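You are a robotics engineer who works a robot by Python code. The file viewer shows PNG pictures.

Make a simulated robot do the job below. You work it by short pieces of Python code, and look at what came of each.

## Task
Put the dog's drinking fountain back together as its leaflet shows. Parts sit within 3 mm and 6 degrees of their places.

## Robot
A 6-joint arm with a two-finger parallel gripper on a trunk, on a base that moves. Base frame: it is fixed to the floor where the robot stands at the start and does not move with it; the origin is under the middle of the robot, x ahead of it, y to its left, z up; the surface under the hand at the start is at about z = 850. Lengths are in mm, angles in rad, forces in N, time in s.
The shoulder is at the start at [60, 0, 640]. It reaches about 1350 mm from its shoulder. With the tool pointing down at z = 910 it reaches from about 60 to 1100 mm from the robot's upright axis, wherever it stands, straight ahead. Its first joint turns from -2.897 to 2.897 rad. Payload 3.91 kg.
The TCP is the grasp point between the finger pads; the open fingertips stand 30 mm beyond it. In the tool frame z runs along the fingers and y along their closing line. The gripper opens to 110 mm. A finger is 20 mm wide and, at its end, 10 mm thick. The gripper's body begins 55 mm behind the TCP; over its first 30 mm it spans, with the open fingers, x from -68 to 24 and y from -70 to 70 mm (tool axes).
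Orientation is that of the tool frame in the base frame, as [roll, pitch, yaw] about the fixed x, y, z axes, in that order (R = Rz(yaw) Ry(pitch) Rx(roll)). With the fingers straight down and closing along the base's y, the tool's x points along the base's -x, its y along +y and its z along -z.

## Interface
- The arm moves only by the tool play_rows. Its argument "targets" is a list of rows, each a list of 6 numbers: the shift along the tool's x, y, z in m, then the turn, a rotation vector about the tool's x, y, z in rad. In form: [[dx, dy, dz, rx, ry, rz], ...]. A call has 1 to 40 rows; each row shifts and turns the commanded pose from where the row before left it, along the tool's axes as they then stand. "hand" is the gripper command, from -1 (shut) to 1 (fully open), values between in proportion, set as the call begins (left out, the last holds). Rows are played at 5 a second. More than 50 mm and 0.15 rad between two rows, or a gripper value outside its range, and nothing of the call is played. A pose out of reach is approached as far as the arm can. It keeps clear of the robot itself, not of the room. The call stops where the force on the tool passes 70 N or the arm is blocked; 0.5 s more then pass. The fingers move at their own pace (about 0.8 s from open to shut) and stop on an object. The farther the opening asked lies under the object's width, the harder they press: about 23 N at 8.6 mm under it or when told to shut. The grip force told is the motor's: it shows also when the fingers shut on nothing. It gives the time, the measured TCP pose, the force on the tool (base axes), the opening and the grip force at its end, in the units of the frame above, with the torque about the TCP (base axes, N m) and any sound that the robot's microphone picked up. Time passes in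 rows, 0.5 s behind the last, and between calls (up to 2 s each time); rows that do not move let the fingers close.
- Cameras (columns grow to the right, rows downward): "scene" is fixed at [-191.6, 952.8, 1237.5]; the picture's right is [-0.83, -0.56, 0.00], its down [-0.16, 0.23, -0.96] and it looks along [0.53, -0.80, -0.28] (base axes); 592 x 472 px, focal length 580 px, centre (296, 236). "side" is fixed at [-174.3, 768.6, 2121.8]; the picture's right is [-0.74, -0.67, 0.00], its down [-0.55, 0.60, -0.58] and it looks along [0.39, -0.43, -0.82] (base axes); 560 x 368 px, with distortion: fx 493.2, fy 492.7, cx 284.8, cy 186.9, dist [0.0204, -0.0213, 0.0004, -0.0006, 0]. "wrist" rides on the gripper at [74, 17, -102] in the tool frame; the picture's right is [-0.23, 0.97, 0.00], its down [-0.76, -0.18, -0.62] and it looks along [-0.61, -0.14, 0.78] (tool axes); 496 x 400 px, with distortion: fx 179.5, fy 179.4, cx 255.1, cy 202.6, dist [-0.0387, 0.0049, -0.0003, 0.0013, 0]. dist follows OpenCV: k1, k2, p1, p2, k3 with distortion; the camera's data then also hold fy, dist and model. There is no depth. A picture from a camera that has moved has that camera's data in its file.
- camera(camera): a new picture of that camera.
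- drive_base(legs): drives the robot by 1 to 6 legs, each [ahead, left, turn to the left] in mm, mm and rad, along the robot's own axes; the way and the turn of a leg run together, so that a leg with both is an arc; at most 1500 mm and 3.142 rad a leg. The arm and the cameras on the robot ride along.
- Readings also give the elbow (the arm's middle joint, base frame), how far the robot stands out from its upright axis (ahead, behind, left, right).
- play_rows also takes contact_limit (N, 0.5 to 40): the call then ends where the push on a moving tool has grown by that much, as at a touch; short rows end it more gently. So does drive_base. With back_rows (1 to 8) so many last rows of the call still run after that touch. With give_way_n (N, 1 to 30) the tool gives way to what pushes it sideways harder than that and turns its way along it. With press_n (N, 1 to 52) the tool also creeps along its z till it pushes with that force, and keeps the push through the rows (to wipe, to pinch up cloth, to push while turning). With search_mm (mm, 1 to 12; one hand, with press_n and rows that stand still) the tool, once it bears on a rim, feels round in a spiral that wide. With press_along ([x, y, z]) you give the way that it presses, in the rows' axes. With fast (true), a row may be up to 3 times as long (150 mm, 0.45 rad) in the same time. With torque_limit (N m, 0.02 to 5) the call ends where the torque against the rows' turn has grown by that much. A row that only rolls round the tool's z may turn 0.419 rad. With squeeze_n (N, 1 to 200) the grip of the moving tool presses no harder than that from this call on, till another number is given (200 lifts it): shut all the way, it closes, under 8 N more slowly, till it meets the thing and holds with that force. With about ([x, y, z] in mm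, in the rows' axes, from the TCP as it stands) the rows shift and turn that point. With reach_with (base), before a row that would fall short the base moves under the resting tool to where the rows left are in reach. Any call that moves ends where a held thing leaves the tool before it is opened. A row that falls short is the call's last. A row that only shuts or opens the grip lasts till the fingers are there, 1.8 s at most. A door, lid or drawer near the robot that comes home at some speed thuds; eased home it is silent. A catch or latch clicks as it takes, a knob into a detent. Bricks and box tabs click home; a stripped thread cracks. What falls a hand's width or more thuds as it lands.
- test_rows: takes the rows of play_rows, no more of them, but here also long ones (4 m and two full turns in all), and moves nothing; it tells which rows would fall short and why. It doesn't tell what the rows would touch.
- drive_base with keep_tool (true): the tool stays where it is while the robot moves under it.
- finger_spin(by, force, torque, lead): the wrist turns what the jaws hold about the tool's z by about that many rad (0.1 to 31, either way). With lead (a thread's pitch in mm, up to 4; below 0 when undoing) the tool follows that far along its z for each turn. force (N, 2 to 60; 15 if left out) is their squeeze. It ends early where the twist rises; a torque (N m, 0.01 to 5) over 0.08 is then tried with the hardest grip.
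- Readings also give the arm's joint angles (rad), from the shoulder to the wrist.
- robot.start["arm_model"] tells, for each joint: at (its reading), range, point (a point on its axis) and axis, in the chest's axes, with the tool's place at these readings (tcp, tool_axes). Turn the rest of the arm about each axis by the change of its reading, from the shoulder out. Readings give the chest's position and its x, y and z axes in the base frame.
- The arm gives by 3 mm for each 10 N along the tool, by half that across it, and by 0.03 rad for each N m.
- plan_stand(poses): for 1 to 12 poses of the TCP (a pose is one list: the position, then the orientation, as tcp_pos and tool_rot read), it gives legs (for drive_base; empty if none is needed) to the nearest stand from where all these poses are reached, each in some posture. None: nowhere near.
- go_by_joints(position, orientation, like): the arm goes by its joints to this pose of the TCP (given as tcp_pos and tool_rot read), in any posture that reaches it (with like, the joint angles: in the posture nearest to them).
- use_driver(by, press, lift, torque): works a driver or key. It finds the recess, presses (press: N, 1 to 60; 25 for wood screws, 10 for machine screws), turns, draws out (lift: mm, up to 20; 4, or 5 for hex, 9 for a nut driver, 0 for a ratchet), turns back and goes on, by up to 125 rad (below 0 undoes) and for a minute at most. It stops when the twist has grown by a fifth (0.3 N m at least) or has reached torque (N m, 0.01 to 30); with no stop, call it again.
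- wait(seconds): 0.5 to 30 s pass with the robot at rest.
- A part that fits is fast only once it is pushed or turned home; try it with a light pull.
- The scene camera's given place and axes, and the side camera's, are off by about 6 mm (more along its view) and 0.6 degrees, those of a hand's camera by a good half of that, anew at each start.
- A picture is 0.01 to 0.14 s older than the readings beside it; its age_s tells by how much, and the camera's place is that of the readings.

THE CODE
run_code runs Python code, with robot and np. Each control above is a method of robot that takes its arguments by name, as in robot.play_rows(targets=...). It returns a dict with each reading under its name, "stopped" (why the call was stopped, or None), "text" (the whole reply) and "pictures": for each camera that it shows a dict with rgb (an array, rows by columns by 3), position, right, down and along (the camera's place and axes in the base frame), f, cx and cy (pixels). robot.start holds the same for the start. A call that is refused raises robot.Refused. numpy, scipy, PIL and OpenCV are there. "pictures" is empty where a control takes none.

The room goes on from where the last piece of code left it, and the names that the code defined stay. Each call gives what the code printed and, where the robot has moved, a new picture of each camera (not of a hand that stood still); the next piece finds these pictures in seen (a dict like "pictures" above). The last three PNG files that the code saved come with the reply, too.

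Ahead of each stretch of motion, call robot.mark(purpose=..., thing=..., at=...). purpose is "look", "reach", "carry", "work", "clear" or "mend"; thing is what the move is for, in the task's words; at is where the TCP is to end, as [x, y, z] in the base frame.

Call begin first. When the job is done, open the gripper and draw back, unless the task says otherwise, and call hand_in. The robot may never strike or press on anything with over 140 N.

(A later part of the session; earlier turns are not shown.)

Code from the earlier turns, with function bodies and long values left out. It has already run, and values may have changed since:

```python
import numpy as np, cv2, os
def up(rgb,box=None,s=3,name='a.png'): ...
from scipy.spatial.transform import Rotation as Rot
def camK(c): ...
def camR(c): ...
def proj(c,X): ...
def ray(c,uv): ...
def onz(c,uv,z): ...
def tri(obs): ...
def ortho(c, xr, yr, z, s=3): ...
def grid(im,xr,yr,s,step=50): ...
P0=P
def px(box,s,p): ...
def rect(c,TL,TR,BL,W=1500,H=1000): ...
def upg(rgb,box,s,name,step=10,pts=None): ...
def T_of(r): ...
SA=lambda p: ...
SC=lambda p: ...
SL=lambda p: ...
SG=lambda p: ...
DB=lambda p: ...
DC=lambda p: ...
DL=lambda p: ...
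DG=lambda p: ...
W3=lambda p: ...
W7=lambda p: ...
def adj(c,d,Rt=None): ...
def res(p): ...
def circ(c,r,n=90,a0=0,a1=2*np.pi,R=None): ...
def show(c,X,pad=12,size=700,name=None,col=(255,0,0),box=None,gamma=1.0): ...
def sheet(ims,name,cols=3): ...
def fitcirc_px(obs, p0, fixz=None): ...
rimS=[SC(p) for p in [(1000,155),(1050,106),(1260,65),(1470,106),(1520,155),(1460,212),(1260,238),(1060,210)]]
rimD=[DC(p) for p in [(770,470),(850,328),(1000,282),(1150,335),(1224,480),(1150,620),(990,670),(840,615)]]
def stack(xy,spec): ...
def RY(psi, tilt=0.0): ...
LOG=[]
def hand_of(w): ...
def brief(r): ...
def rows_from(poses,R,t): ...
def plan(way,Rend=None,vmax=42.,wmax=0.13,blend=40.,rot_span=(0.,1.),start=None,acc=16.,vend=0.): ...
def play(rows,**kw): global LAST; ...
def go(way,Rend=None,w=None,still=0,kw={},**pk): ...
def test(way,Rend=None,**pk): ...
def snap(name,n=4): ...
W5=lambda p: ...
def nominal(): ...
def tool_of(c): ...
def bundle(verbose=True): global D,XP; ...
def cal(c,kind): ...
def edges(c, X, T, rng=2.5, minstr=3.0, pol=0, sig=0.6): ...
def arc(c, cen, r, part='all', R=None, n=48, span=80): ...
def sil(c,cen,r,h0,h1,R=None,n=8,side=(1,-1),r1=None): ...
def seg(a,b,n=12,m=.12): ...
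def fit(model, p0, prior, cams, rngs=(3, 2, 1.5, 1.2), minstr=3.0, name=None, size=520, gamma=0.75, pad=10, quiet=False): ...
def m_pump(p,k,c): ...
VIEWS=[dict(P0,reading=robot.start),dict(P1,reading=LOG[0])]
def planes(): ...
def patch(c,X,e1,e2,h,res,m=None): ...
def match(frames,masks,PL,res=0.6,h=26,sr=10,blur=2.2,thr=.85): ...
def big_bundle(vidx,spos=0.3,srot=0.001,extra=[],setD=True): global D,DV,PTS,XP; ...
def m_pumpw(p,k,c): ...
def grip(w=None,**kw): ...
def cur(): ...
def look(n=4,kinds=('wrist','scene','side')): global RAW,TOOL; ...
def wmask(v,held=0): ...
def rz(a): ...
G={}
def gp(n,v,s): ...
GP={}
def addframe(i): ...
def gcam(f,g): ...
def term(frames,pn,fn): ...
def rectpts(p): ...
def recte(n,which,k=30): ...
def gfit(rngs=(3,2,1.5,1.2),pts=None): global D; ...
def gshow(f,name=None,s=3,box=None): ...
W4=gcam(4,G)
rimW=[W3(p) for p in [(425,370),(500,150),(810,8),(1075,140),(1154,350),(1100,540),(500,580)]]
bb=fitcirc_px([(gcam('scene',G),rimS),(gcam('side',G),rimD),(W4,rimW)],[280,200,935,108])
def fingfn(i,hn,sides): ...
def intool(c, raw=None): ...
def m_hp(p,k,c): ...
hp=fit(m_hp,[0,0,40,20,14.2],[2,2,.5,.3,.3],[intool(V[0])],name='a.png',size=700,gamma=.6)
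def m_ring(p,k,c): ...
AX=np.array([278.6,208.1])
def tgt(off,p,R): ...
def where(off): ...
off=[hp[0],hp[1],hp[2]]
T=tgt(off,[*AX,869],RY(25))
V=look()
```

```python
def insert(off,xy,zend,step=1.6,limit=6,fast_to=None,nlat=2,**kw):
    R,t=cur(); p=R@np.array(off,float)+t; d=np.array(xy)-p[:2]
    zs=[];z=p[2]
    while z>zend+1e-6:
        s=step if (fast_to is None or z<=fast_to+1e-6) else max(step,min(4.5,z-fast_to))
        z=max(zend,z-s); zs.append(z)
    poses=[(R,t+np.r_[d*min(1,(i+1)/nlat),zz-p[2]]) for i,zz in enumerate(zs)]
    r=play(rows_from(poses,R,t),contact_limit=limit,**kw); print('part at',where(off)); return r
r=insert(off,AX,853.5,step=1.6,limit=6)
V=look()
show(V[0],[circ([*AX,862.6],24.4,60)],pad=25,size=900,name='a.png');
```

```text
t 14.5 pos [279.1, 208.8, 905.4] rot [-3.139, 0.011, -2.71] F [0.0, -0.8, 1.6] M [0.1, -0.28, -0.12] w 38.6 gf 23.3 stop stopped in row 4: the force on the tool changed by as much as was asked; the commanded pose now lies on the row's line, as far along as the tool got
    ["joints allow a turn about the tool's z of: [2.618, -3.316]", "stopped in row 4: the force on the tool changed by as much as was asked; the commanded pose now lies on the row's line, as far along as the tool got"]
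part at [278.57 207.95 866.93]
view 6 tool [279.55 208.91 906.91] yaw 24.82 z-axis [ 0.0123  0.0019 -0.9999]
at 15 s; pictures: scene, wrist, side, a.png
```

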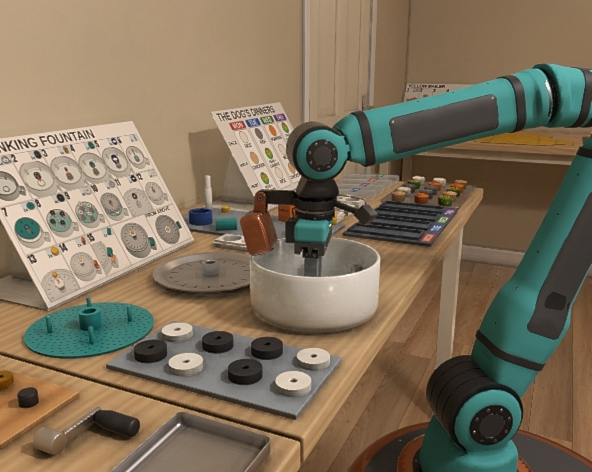

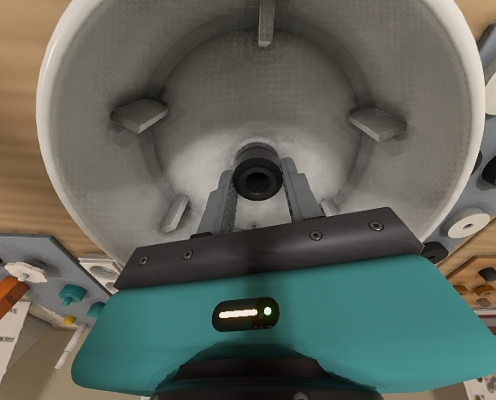

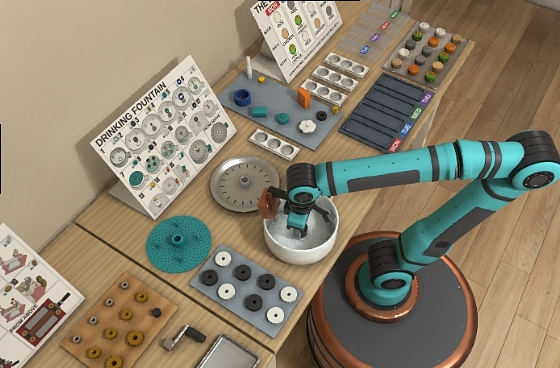

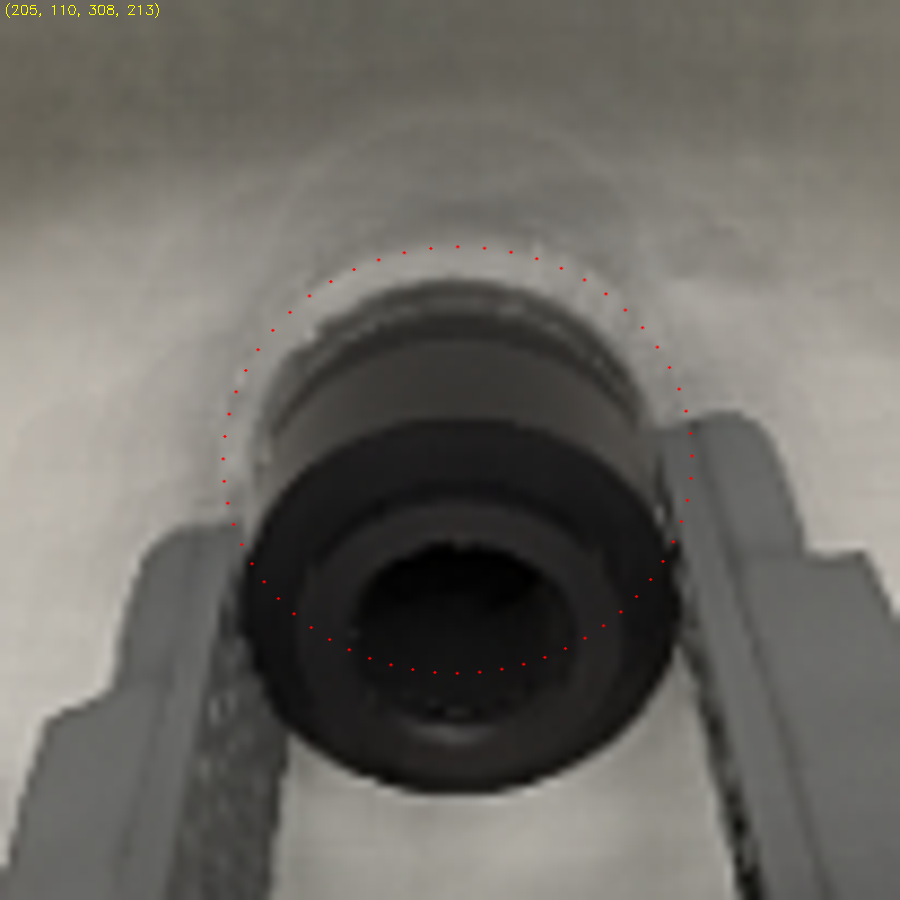

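```python
upg(V[1]['rgb'],(225,160,395,300),8,'a.png')
upg(V[2]['rgb'],(245,155,355,270),10,'b.png')
upg(VIEWS[4]['scene']['rgb'],(225,120,395,270),8,'c.png')
```

```text
at 15 s; pictures: a.png, b.png, c.png
```

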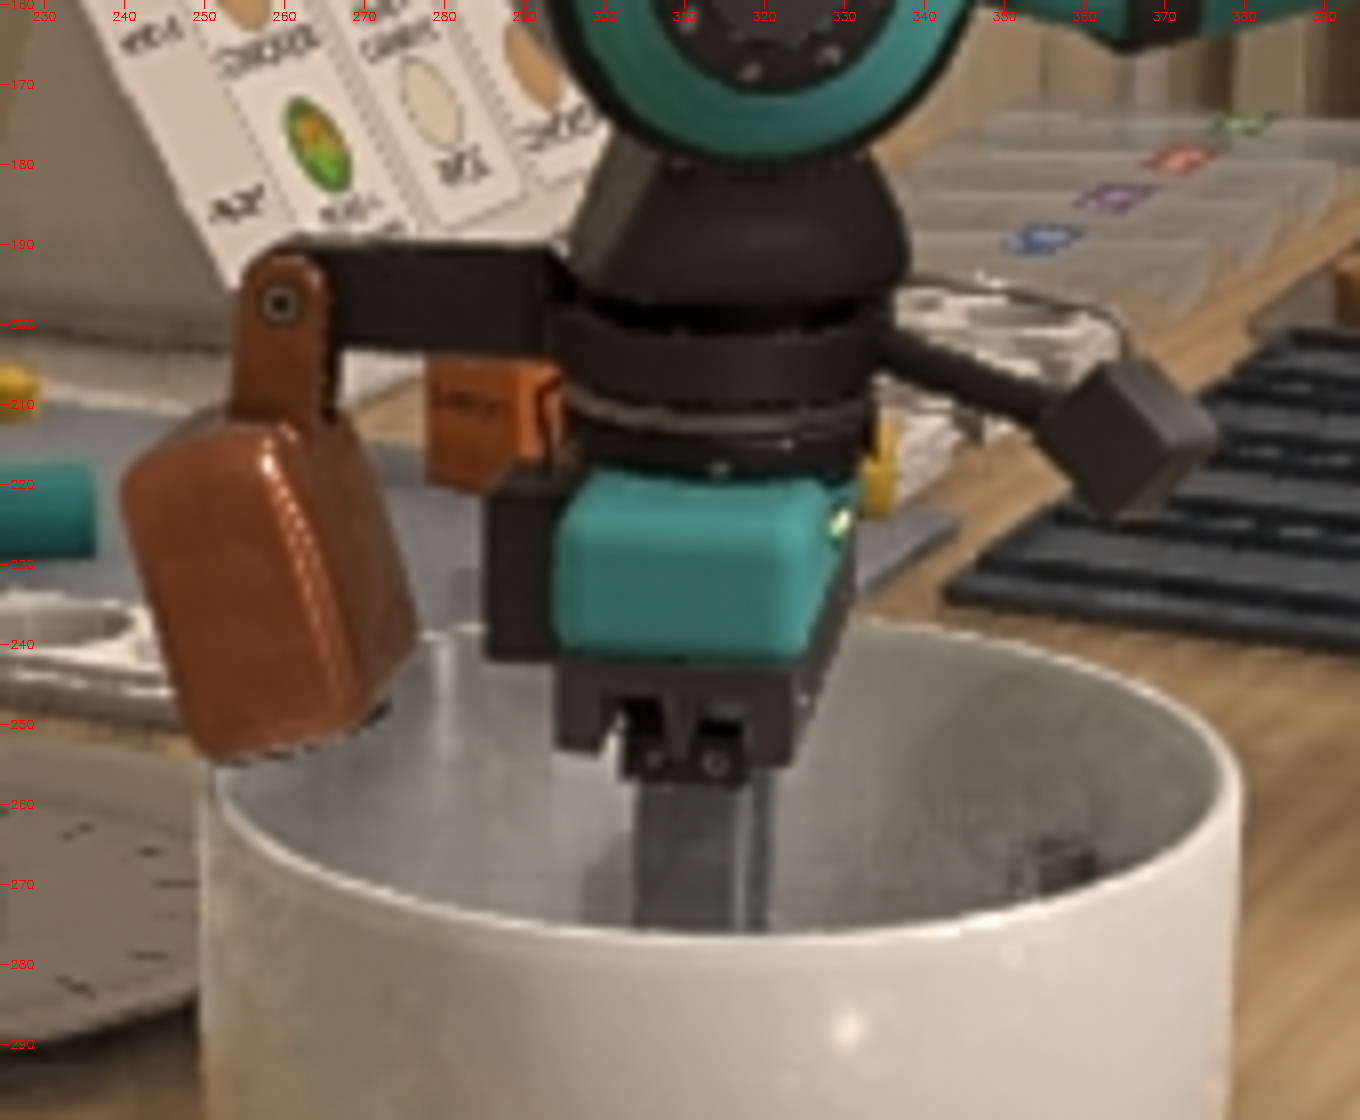

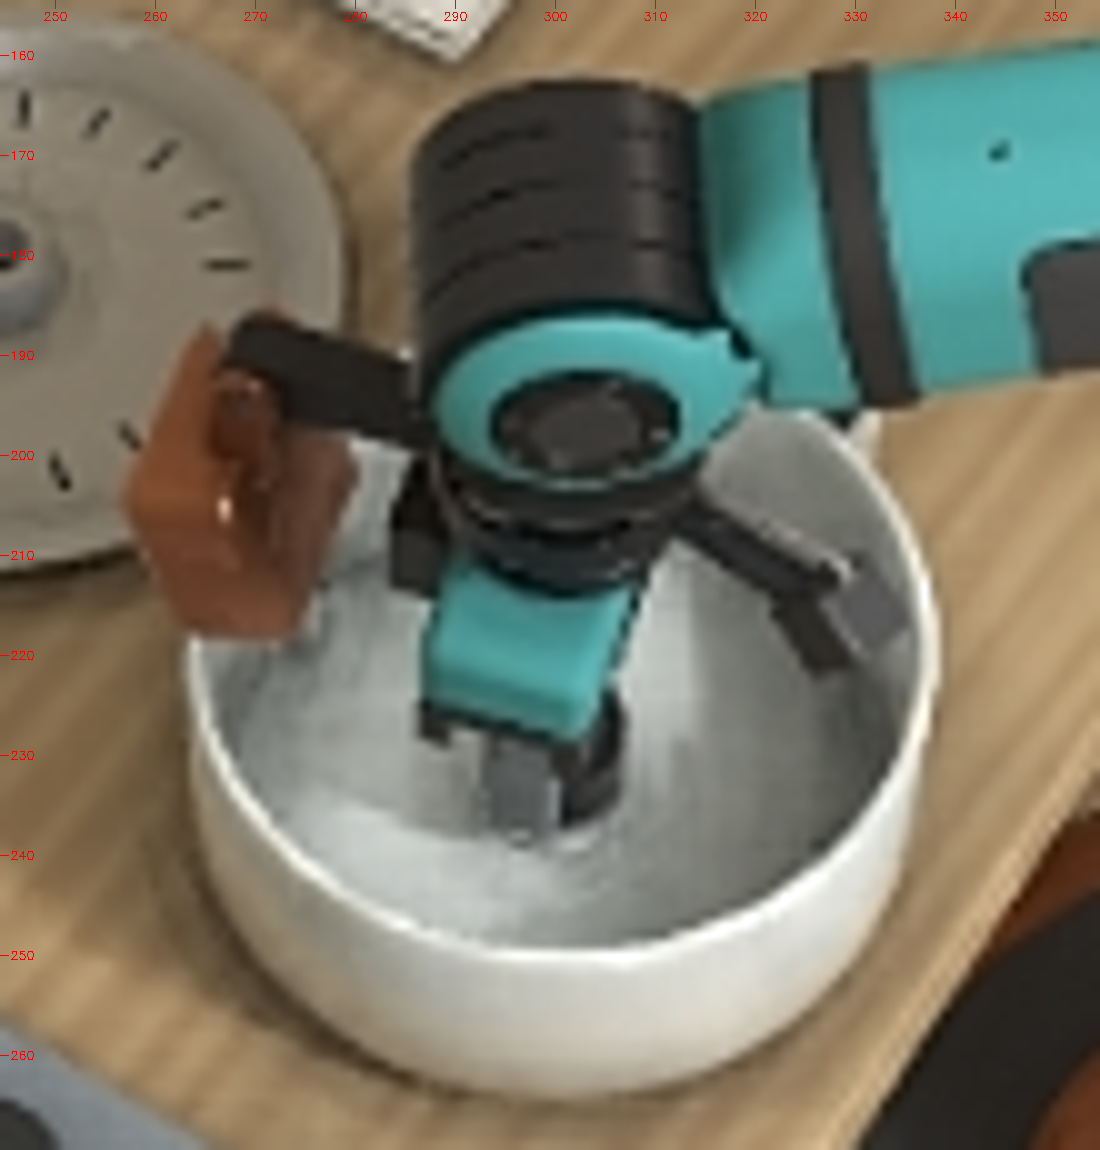

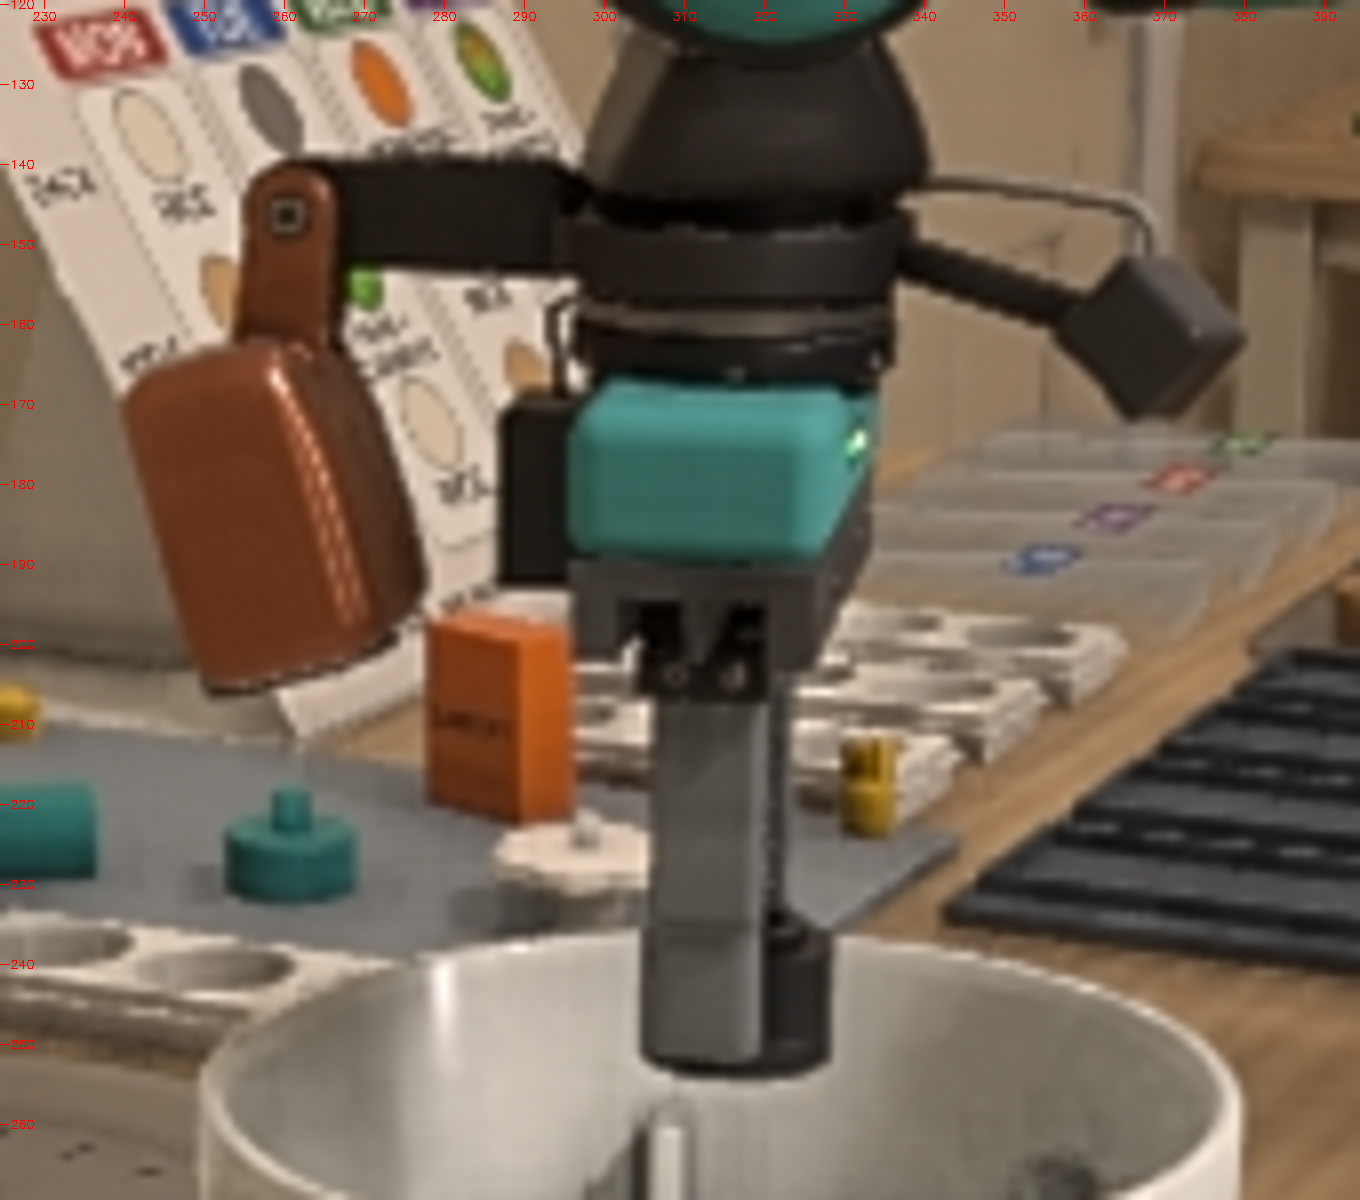

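```python
def onplane(c,uv,axis,val):
    v=ray(c,uv); t=(val-c['position'][axis])/v[:,axis]; return c['position']+v*t[:,None]
S4=intool(cal(VIEWS[4]['scene'],'scene'),VIEWS[4]['wrist']); S6=intool(V[1]); D6=intool(V[2])
pts=[px((225,120),8,p) for p in [(205,690),(123,410),(150,365),(270,340),(362,660),(425,580),(392,640),(285,165),(500,585),(1245,340),(1140,420),(1150,255)]]
for y in (-20,0,20,30): print(y,np.round(onplane(S4,pts,1,y)[:,[0,2]]).astype(int).tolist())
pts=[px((245,155),10,p) for p in [(175,635),(285,640),(125,490),(205,325),(355,470),(225,510)]]
for z in (-35,-45,-95,-105): print(z,np.round(onplane(D6,pts,2,z)[:,:2]).astype(int).tolist())
def m_bowl(p,k,c): return [arc(c,p[:3],p[3],n=140)] if k==0 else [arc(c,p[:3],p[3],'far',span=70,n=100)]
def m_bowl(p,k,c): return [arc(c,p[:3],p[3],(-95,95),n=200)]
for i in (4,5,6): fit(m_bowl,G['bowl'],[2,2,.2,.2],[cal(VIEWS[i]['wrist'],'wrist')])
H=np.array([[x,y,z] for x,z in ((-104,-34),(-70,-43),(-120,-98),(-86,-108)) for y in (-26,26)],float)
hs=np.vstack([np.linspace(H[i],H[j],12) for i,j in [(0,1),(2,3),(4,5),(6,7),(0,2),(1,3),(0,4),(1,5),(2,6),(3,7),(4,6),(5,7)]])
sheet([show(c,[hs],10,500,col=(0,255,0)) for c in (S4,S6,D6,intool(cal(P0['scene'],'scene'),P0['wrist']),intool(cal(P0['side'],'side'),P0['wrist']),intool(cal(VIEWS[4]['side'],'side'),VIEWS[4]['wrist']))],'a.png')
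```

```text
-20 [[-112, -26], [-128, -83], [-122, -93], [-97, -99], [-79, -34], [-66, -51], [-73, -38], [-94, -134], [-50, -51], [96, -105], [77, -89], [77, -121]]
0 [[-107, -31], [-123, -87], [-117, -96], [-93, -102], [-75, -38], [-62, -55], [-68, -43], [-89, -136], [-47, -55], [97, -109], [78, -93], [78, -124]]
20 [[-102, -36], [-117, -91], [-112, -100], [-88, -105], [-70, -43], [-58, -60], [-64, -48], [-85, -139], [-43, -59], [97, -112], [78, -96], [79, -127]]
30 [[-99, -38], [-115, -93], [-109, -102], [-86, -107], [-68, -46], [-56, -62], [-62, -50], [-83, -140], [-41, -62], [97, -113], [79, -98], [79, -128]]
-35 [[-101, 34], [-71, 26], [-130, -7], [-126, -68], [-70, -34], [-101, -10]]
-45 [[-99, 39], [-69, 32], [-127, -1], [-124, -62], [-68, -27], [-98, -4]]
-95 [[-87, 67], [-59, 60], [-115, 28], [-112, -29], [-58, 4], [-87, 26]]
-105 [[-85, 73], [-57, 66], [-112, 34], [-109, -23], [-56, 10], [-85, 32]]
fit [278.62, 208.2, 943.25, 103.95] sd [0.1, 0.05, 0.17, 0.13] n 103 med 0.08
fit [278.91, 208.44, 943.94, 103.95] sd [0.15, 0.04, 0.14, 0.21] n 76 med 0.1
fit [278.89, 208.06, 942.42, 103.88] sd [0.16, 0.04, 0.14, 0.21] n 76 med 0.12
at 15 s; pictures: a.png
```

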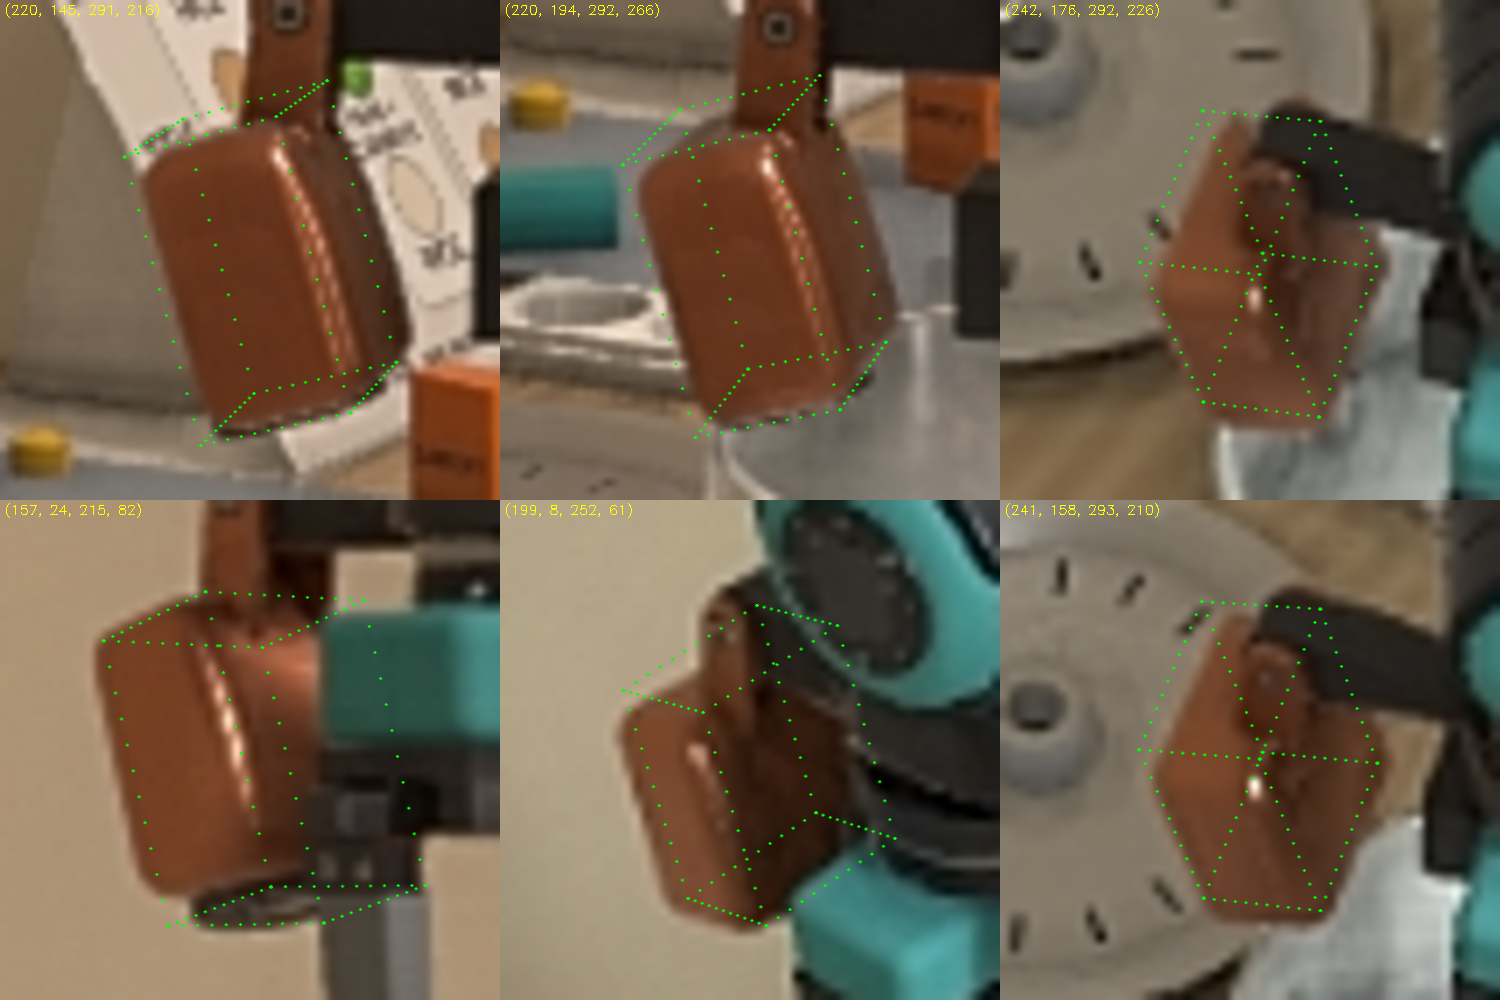

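```python
def go_about(off,p,Rend,n=3,still=1,**kw):
    R,t=cur(); p0=R@np.array(off,float)+t; rv=Rot.from_matrix(R.T@Rend).as_rotvec(); poses=[]
    for u in (1-np.cos(np.linspace(0,np.pi,n+1)[1:]))/2:
        Ri=R@Rot.from_rotvec(rv*u).as_matrix(); poses.append((Ri,tgt(off,p0+(np.array(p)-p0)*u,Ri)))
    return play(rows_from(poses,R,t)+[[0.]*6]*still,**kw)
robot.mark(purpose='mend',thing='pump body into the ring, hand leaned to clear the rim',at=[275,206,899])
r=go_about(off,[*AX,867.5],RY(25,-6))
V=look(); print(where(off))
bw=fit(m_bowl,G['bowl'],[2,2,2,.1],[V[0]])
hp2=fit(m_hp,hp,[2,2,.5,.3,.3],[intool(V[0])])
a=show(V[0],[circ([*AX,862.6],24.4,60)],pad=25,size=700); b=upg(V[1]['rgb'],(225,160,395,300),5,None)
sheet([a,b],'a.png',2)
```

```text
t 15.5 pos [277.4, 207.0, 905.5] rot [3.136, 0.09, -2.704] F [-1.1, 0.0, -0.9] M [0.01, 0.0, -0.01] w 38.6 gf 23.0 stop None
    ["joints allow a turn about the tool's z of: [2.618, -3.316]"]
view 7 tool [277.12 206.12 906.8 ] yaw 25.21 z-axis [ 0.0787  0.042  -0.996 ]
[278.81 206.76 866.84]
fit [278.96, 208.53, 943.16, 103.91] sd [0.1, 0.07, 0.09, 0.1] n 56 med 0.16
fit [1.69, -0.38, 40.06, 19.83, 14.28] sd [0.3, 0.09, 0.49, 0.09, 0.09] n 93 med 0.09
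at 16 s; pictures: scene, wrist, side, a.png
```

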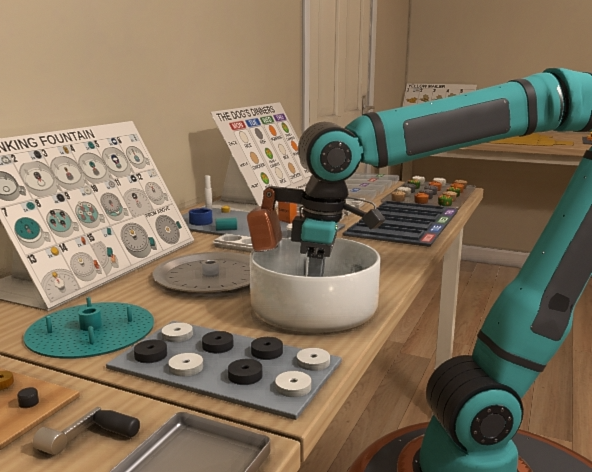

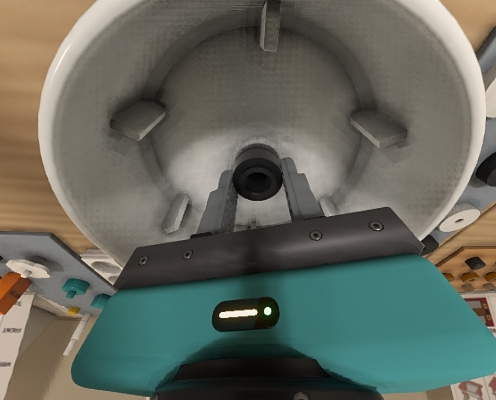

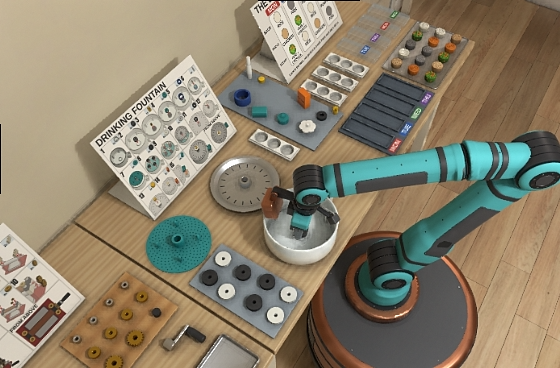

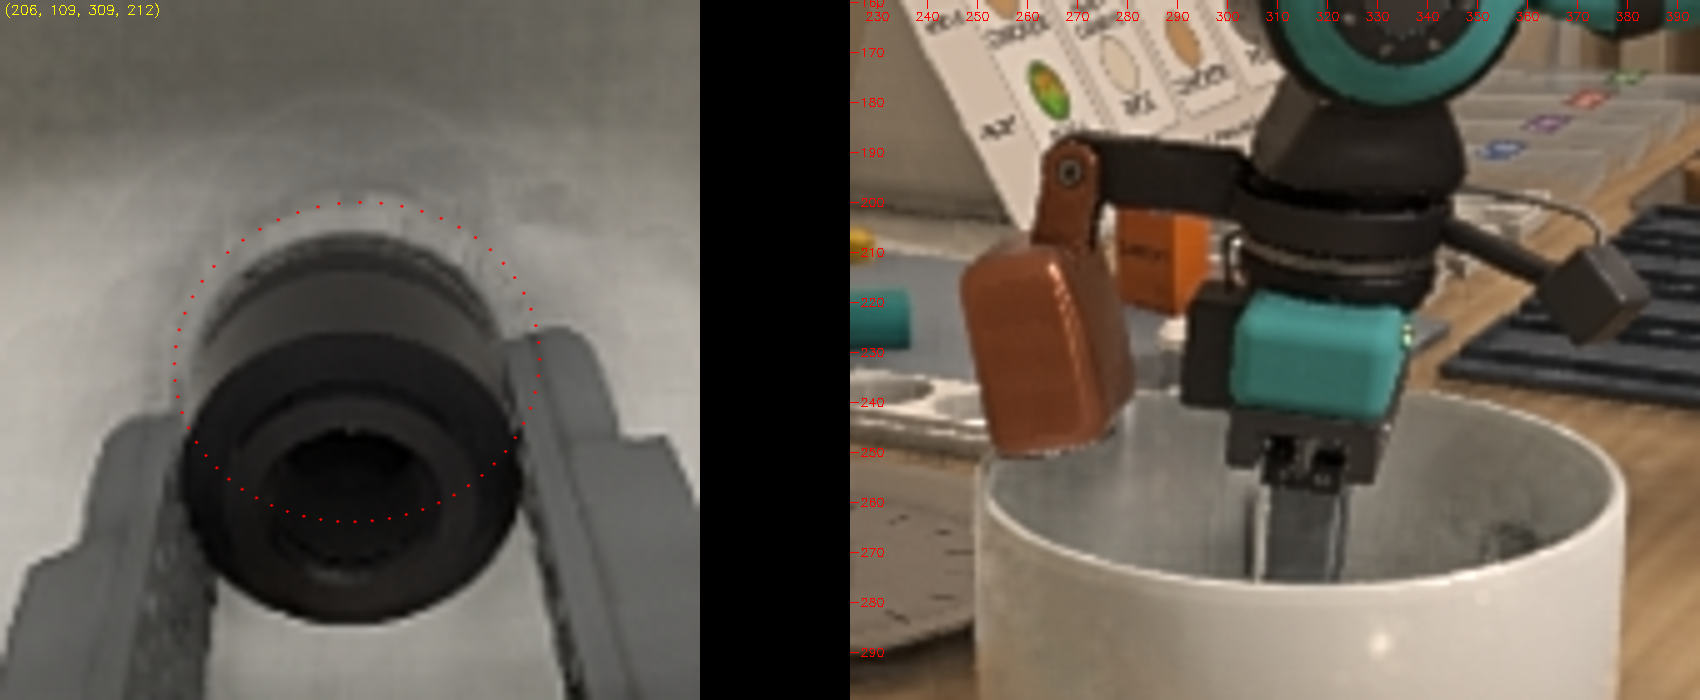

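```python
robot.mark(purpose='carry',thing='pump body into the ring on the floor of the bowl',at=[277,208,898])
r=insert(off,[279.1,208.6],856,step=1.3,limit=4)
V=look()
bw=fit(m_bowl,G['bowl'],[2,2,2,.1],[V[0]])
a=show(V[0],[circ([*bw[:2],862.6],24.4,60)],pad=25,size=700); b=upg(V[1]['rgb'],(225,160,395,300),5,None)
sheet([a,b],'a.png',2)
```

```text
t 17.3 pos [277.2, 209.1, 902.0] rot [3.136, 0.088, -2.704] F [-0.1, 0.3, 0.2] M [0.02, -0.01, -0.02] w 38.6 gf 22.9 stop stopped in row 7: the force on the tool changed by as much as was asked; the commanded pose now lies on the row's line, as far along as the tool got
    ["joints allow a turn about the tool's z of: [2.618, -3.316]", "stopped in row 7: the force on the tool changed by as much as was asked; the commanded pose now lies on the row's line, as far along as the tool got"]
part at [279.85 210.59 862.7 ]
view 8 tool [278.18 209.98 902.66] yaw 25.22 z-axis [ 0.0783  0.0413 -0.9961]
fit [280.33, 208.26, 942.93, 103.91] sd [0.09, 0.03, 0.07, 0.1] n 73 med 0.18
at 17 s; pictures: scene, wrist, side, a.png
```

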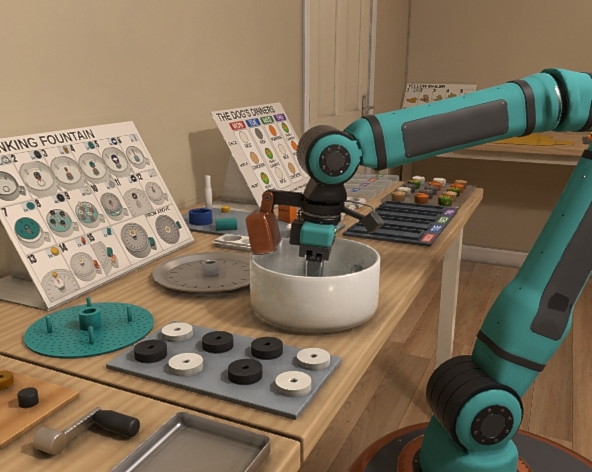

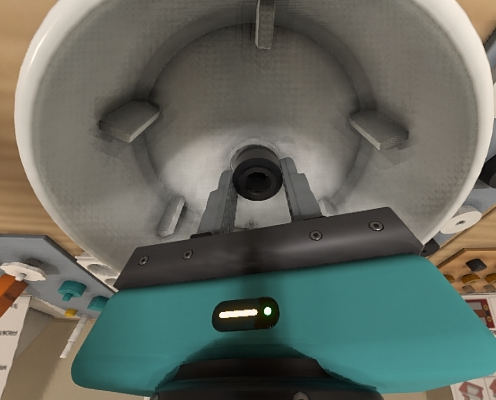

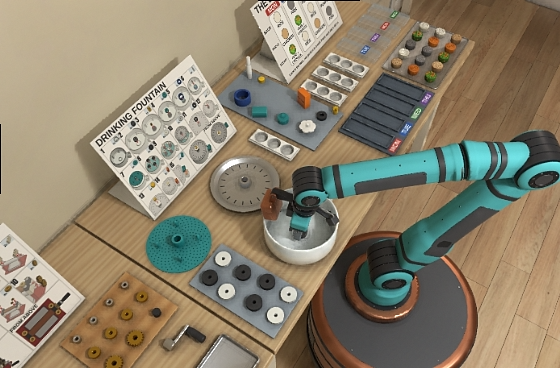

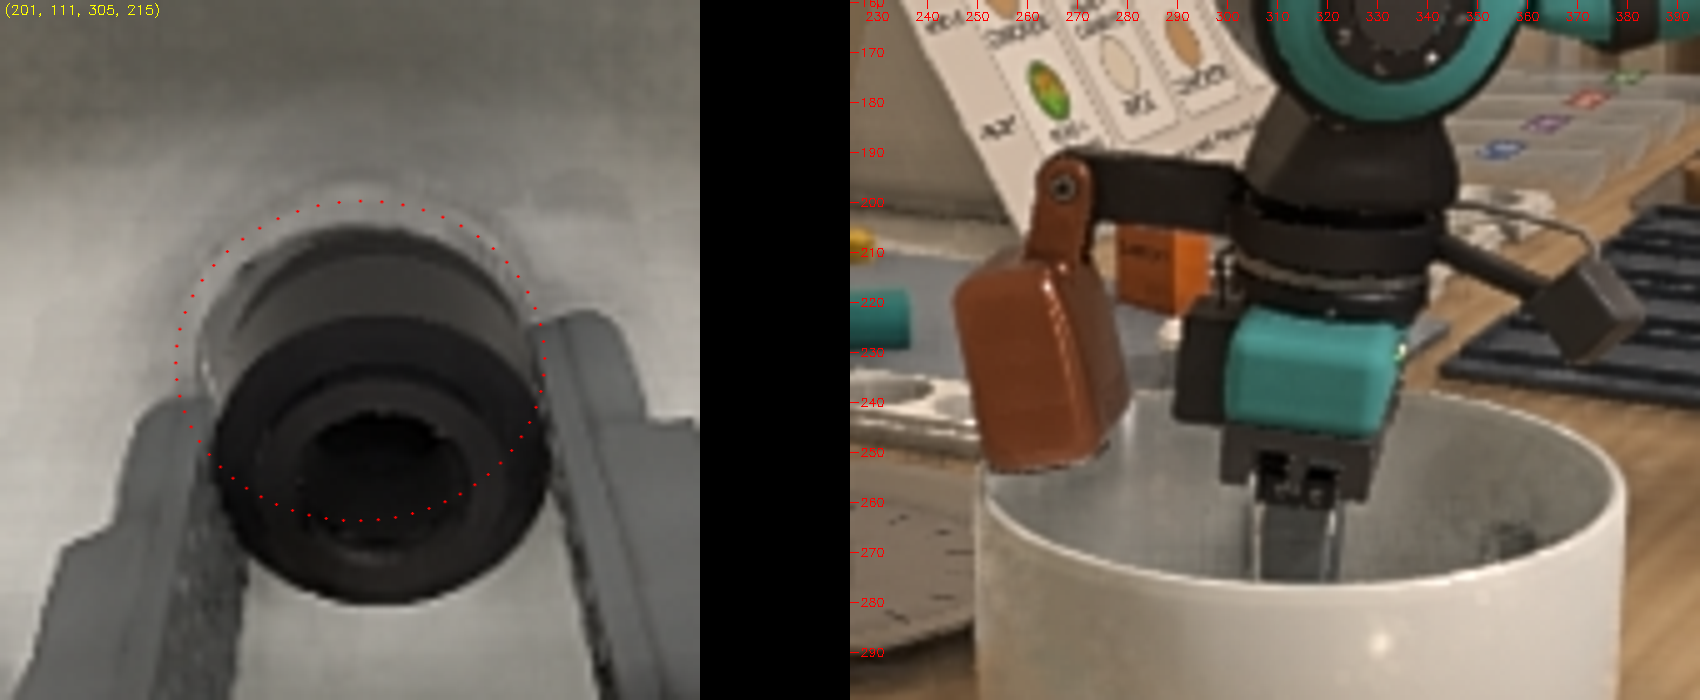

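```python
def m_bowlfix(p,k,c):
    if k==0: return [sil(c,[p[0],p[1],0],p[2],880,935,n=20)]
    return [arc(c,[p[0],p[1],943.2],p[3],(20,110),n=200),arc(c,[p[0],p[1],943.2],p[3]-4,(-50,50),n=200)]
for i in (0,4,6,7,8):
    v=VIEWS[i]; fit(m_bowlfix,[278.6,208.1,104,104],[3,3,1,1],[cal(v['scene'],'scene'),cal(v['side'],'side')])
for i in (4,5,6,7,8):
    fit(m_bowl,G['bowl'],[3,3,2,.1],[cal(VIEWS[i]['wrist'],'wrist')],rngs=(4,3,2,1.2))
fit(m_bowl,G['bowl'],[3,3,2,.1],[V[0]],rngs=(4,3,2,1.2),name='a.png',size=1100)
ims=[show(cal(VIEWS[i]['wrist'],'wrist'),[circ([*AX,862.6],24.4,24)],box=(222,130,292,200),size=750,gamma=1) for i in (7,8)]
sheet(ims,'b.png',2)
for r in LOG: print(r['joint angles'],r['chest position'],r['robot x, y, heading'])
```

```text
fit [280.17, 207.9, 104.88, 105.89] sd [0.22, 0.29, 0.12, 0.27] n 104 med 0.13
fit [280.18, 207.96, 104.84, 105.94] sd [0.21, 0.27, 0.11, 0.26] n 105 med 0.13
fit [280.27, 207.77, 104.88, 105.92] sd [0.21, 0.27, 0.11, 0.26] n 109 med 0.13
fit [277.27, 212.48, 104.26, 100.02] sd [0.3, 0.4, 0.12, 0.35] n 132 med 0.22
fit [277.84, 211.64, 104.37, 100.6] sd [0.29, 0.39, 0.12, 0.35] n 139 med 0.23
fit [278.6, 208.19, 943.31, 103.91] sd [0.08, 0.04, 0.17, 0.1] n 103 med 0.08
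fit [278.89, 208.43, 943.96, 103.91] sd [0.08, 0.03, 0.08, 0.1] n 76 med 0.1
fit [278.92, 208.06, 942.4, 103.91] sd [0.09, 0.03, 0.08, 0.1] n 76 med 0.12
fit [279.65, 207.45, 942.36, 103.91] sd [0.1, 0.04, 0.08, 0.1] n 81 med 0.23
fit [280.33, 208.26, 942.93, 103.91] sd [0.09, 0.03, 0.07, 0.1] n 73 med 0.17
fit [280.33, 208.26, 942.93, 103.91] sd [0.09, 0.03, 0.07, 0.1] n 73 med 0.17
[0.269, 0.129, 0.0, 1.63, 0.002, 1.374, -0.482] [61.6, -0.6, 638.6] [4.6, 2.6, -0.0]
[0.18, 0.044, 0.0, 1.789, -0.003, 1.314, -0.614] [61.4, -0.4, 638.6] [4.6, 2.6, -0.0]
[0.18, 0.051, 0.0, 1.838, -0.002, 1.246, -0.613] [61.4, -0.4, 638.6] [4.6, 2.6, -0.0]
[0.18, 0.052, 0.0, 1.834, -0.002, 1.25, -0.613] [61.3, -0.4, 638.6] [4.6, 2.6, -0.0]
[-0.749, -0.513, 0.0, 2.147, -0.002, 1.499, 0.312] [61.0, -0.8, 639.2] [4.6, 2.6, -0.0]
[-0.757, -0.499, 0.0, 2.283, -0.002, 1.356, 0.321] [60.9, -0.8, 639.2] [4.6, 2.6, -0.0]
[-0.763, -0.501, 0.0, 2.285, -0.005, 1.347, 0.333] [60.9, -0.9, 639.2] [4.6, 2.6, -0.0]
[-0.782, -0.538, 0.0, 2.306, -0.03, 1.29, 0.349] [60.8, -1.0, 639.2] [4.6, 2.6, -0.0]
[-0.787, -0.532, 0.0, 2.311, -0.03, 1.278, 0.356] [60.9, -0.9, 639.2] [4.6, 2.6, -0.0]
at 17 s; pictures: a.png, b.png
```

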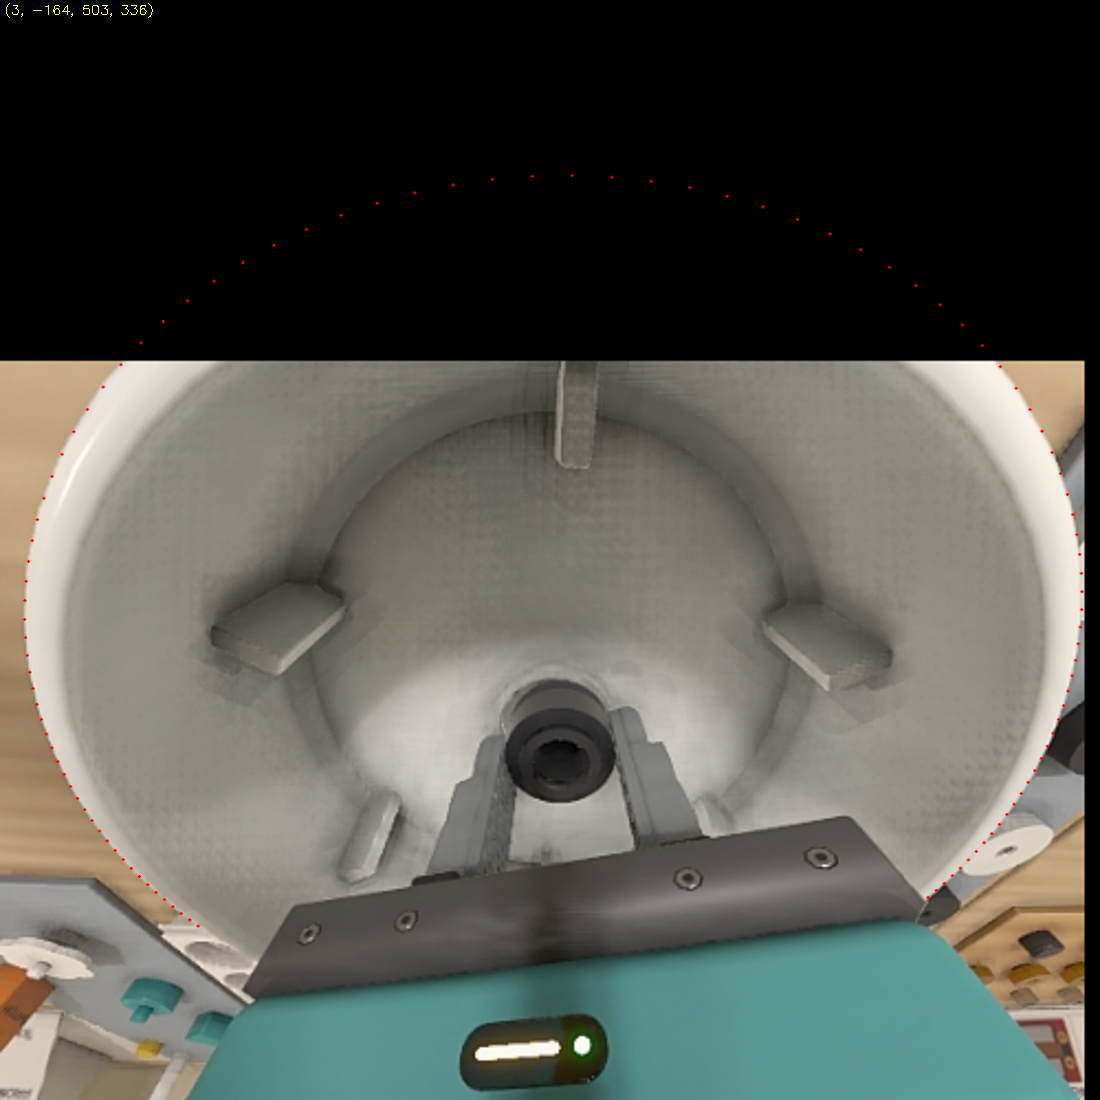

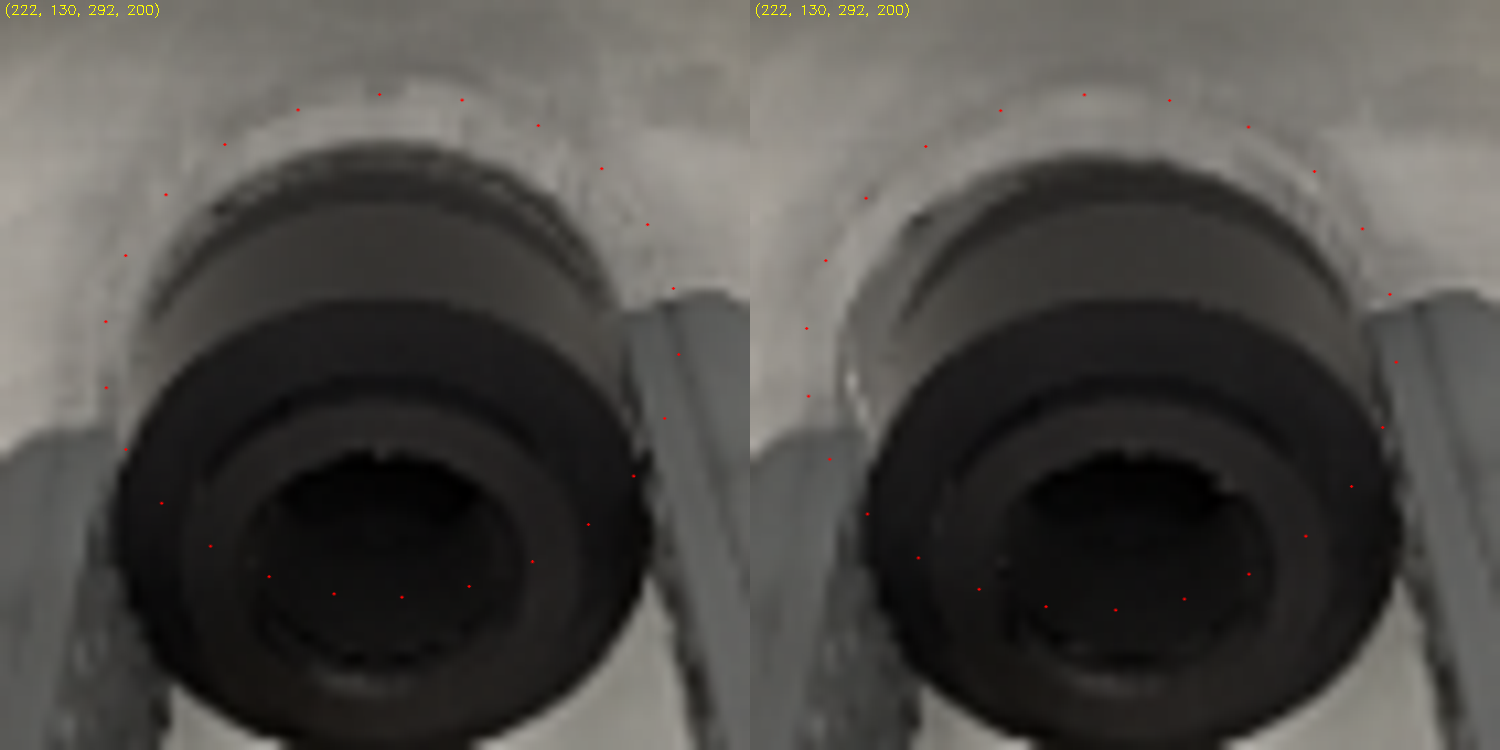

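```python
for k,bx in (('scene',(250,280,385,335)),('side',(262,235,340,268))):
    a=VIEWS[4][k]['rgb'][bx[1]:bx[3],bx[0]:bx[2]].mean(2).astype(np.float32); b=VIEWS[8][k]['rgb'][bx[1]:bx[3],bx[0]:bx[2]].mean(2).astype(np.float32)
    print(k,cv2.findTransformECC(a,b,np.eye(2,3,dtype=np.float32),cv2.MOTION_TRANSLATION)[1][:,2])
R,t=cur()
r=play(rows_from([(R,t+[-.3,-1.2,0]),(R,t+[-.6,-2.3,0]),(R,t+[-.6,-2.3,-.8])],R,t),contact_limit=5)
V=look(); print(where(off))
ims=[show(cal(VIEWS[i]['wrist'],'wrist'),[circ([*AX,862.6],24.4,24)],box=(222,130,292,200),size=750,gamma=1) for i in (8,9)]
sheet(ims,'b.png',2)
```

```text
scene [-0.01117529  0.00793111]
side [-0.43484133  0.66483855]
t 18.1 pos [276.6, 207.0, 902.0] rot [3.134, 0.09, -2.704] F [0.4, 1.7, 2.1] M [0.03, -0.03, -0.02] w 38.6 gf 23.1 stop None
    ["joints allow a turn about the tool's z of: [2.618, -3.316]"]
view 9 tool [275.01 205.46 902.51] yaw 25.06 z-axis [ 0.0802  0.0413 -0.9959]
[276.76 206.08 862.56]
at 18 s; pictures: scene, wrist, side, b.png
```

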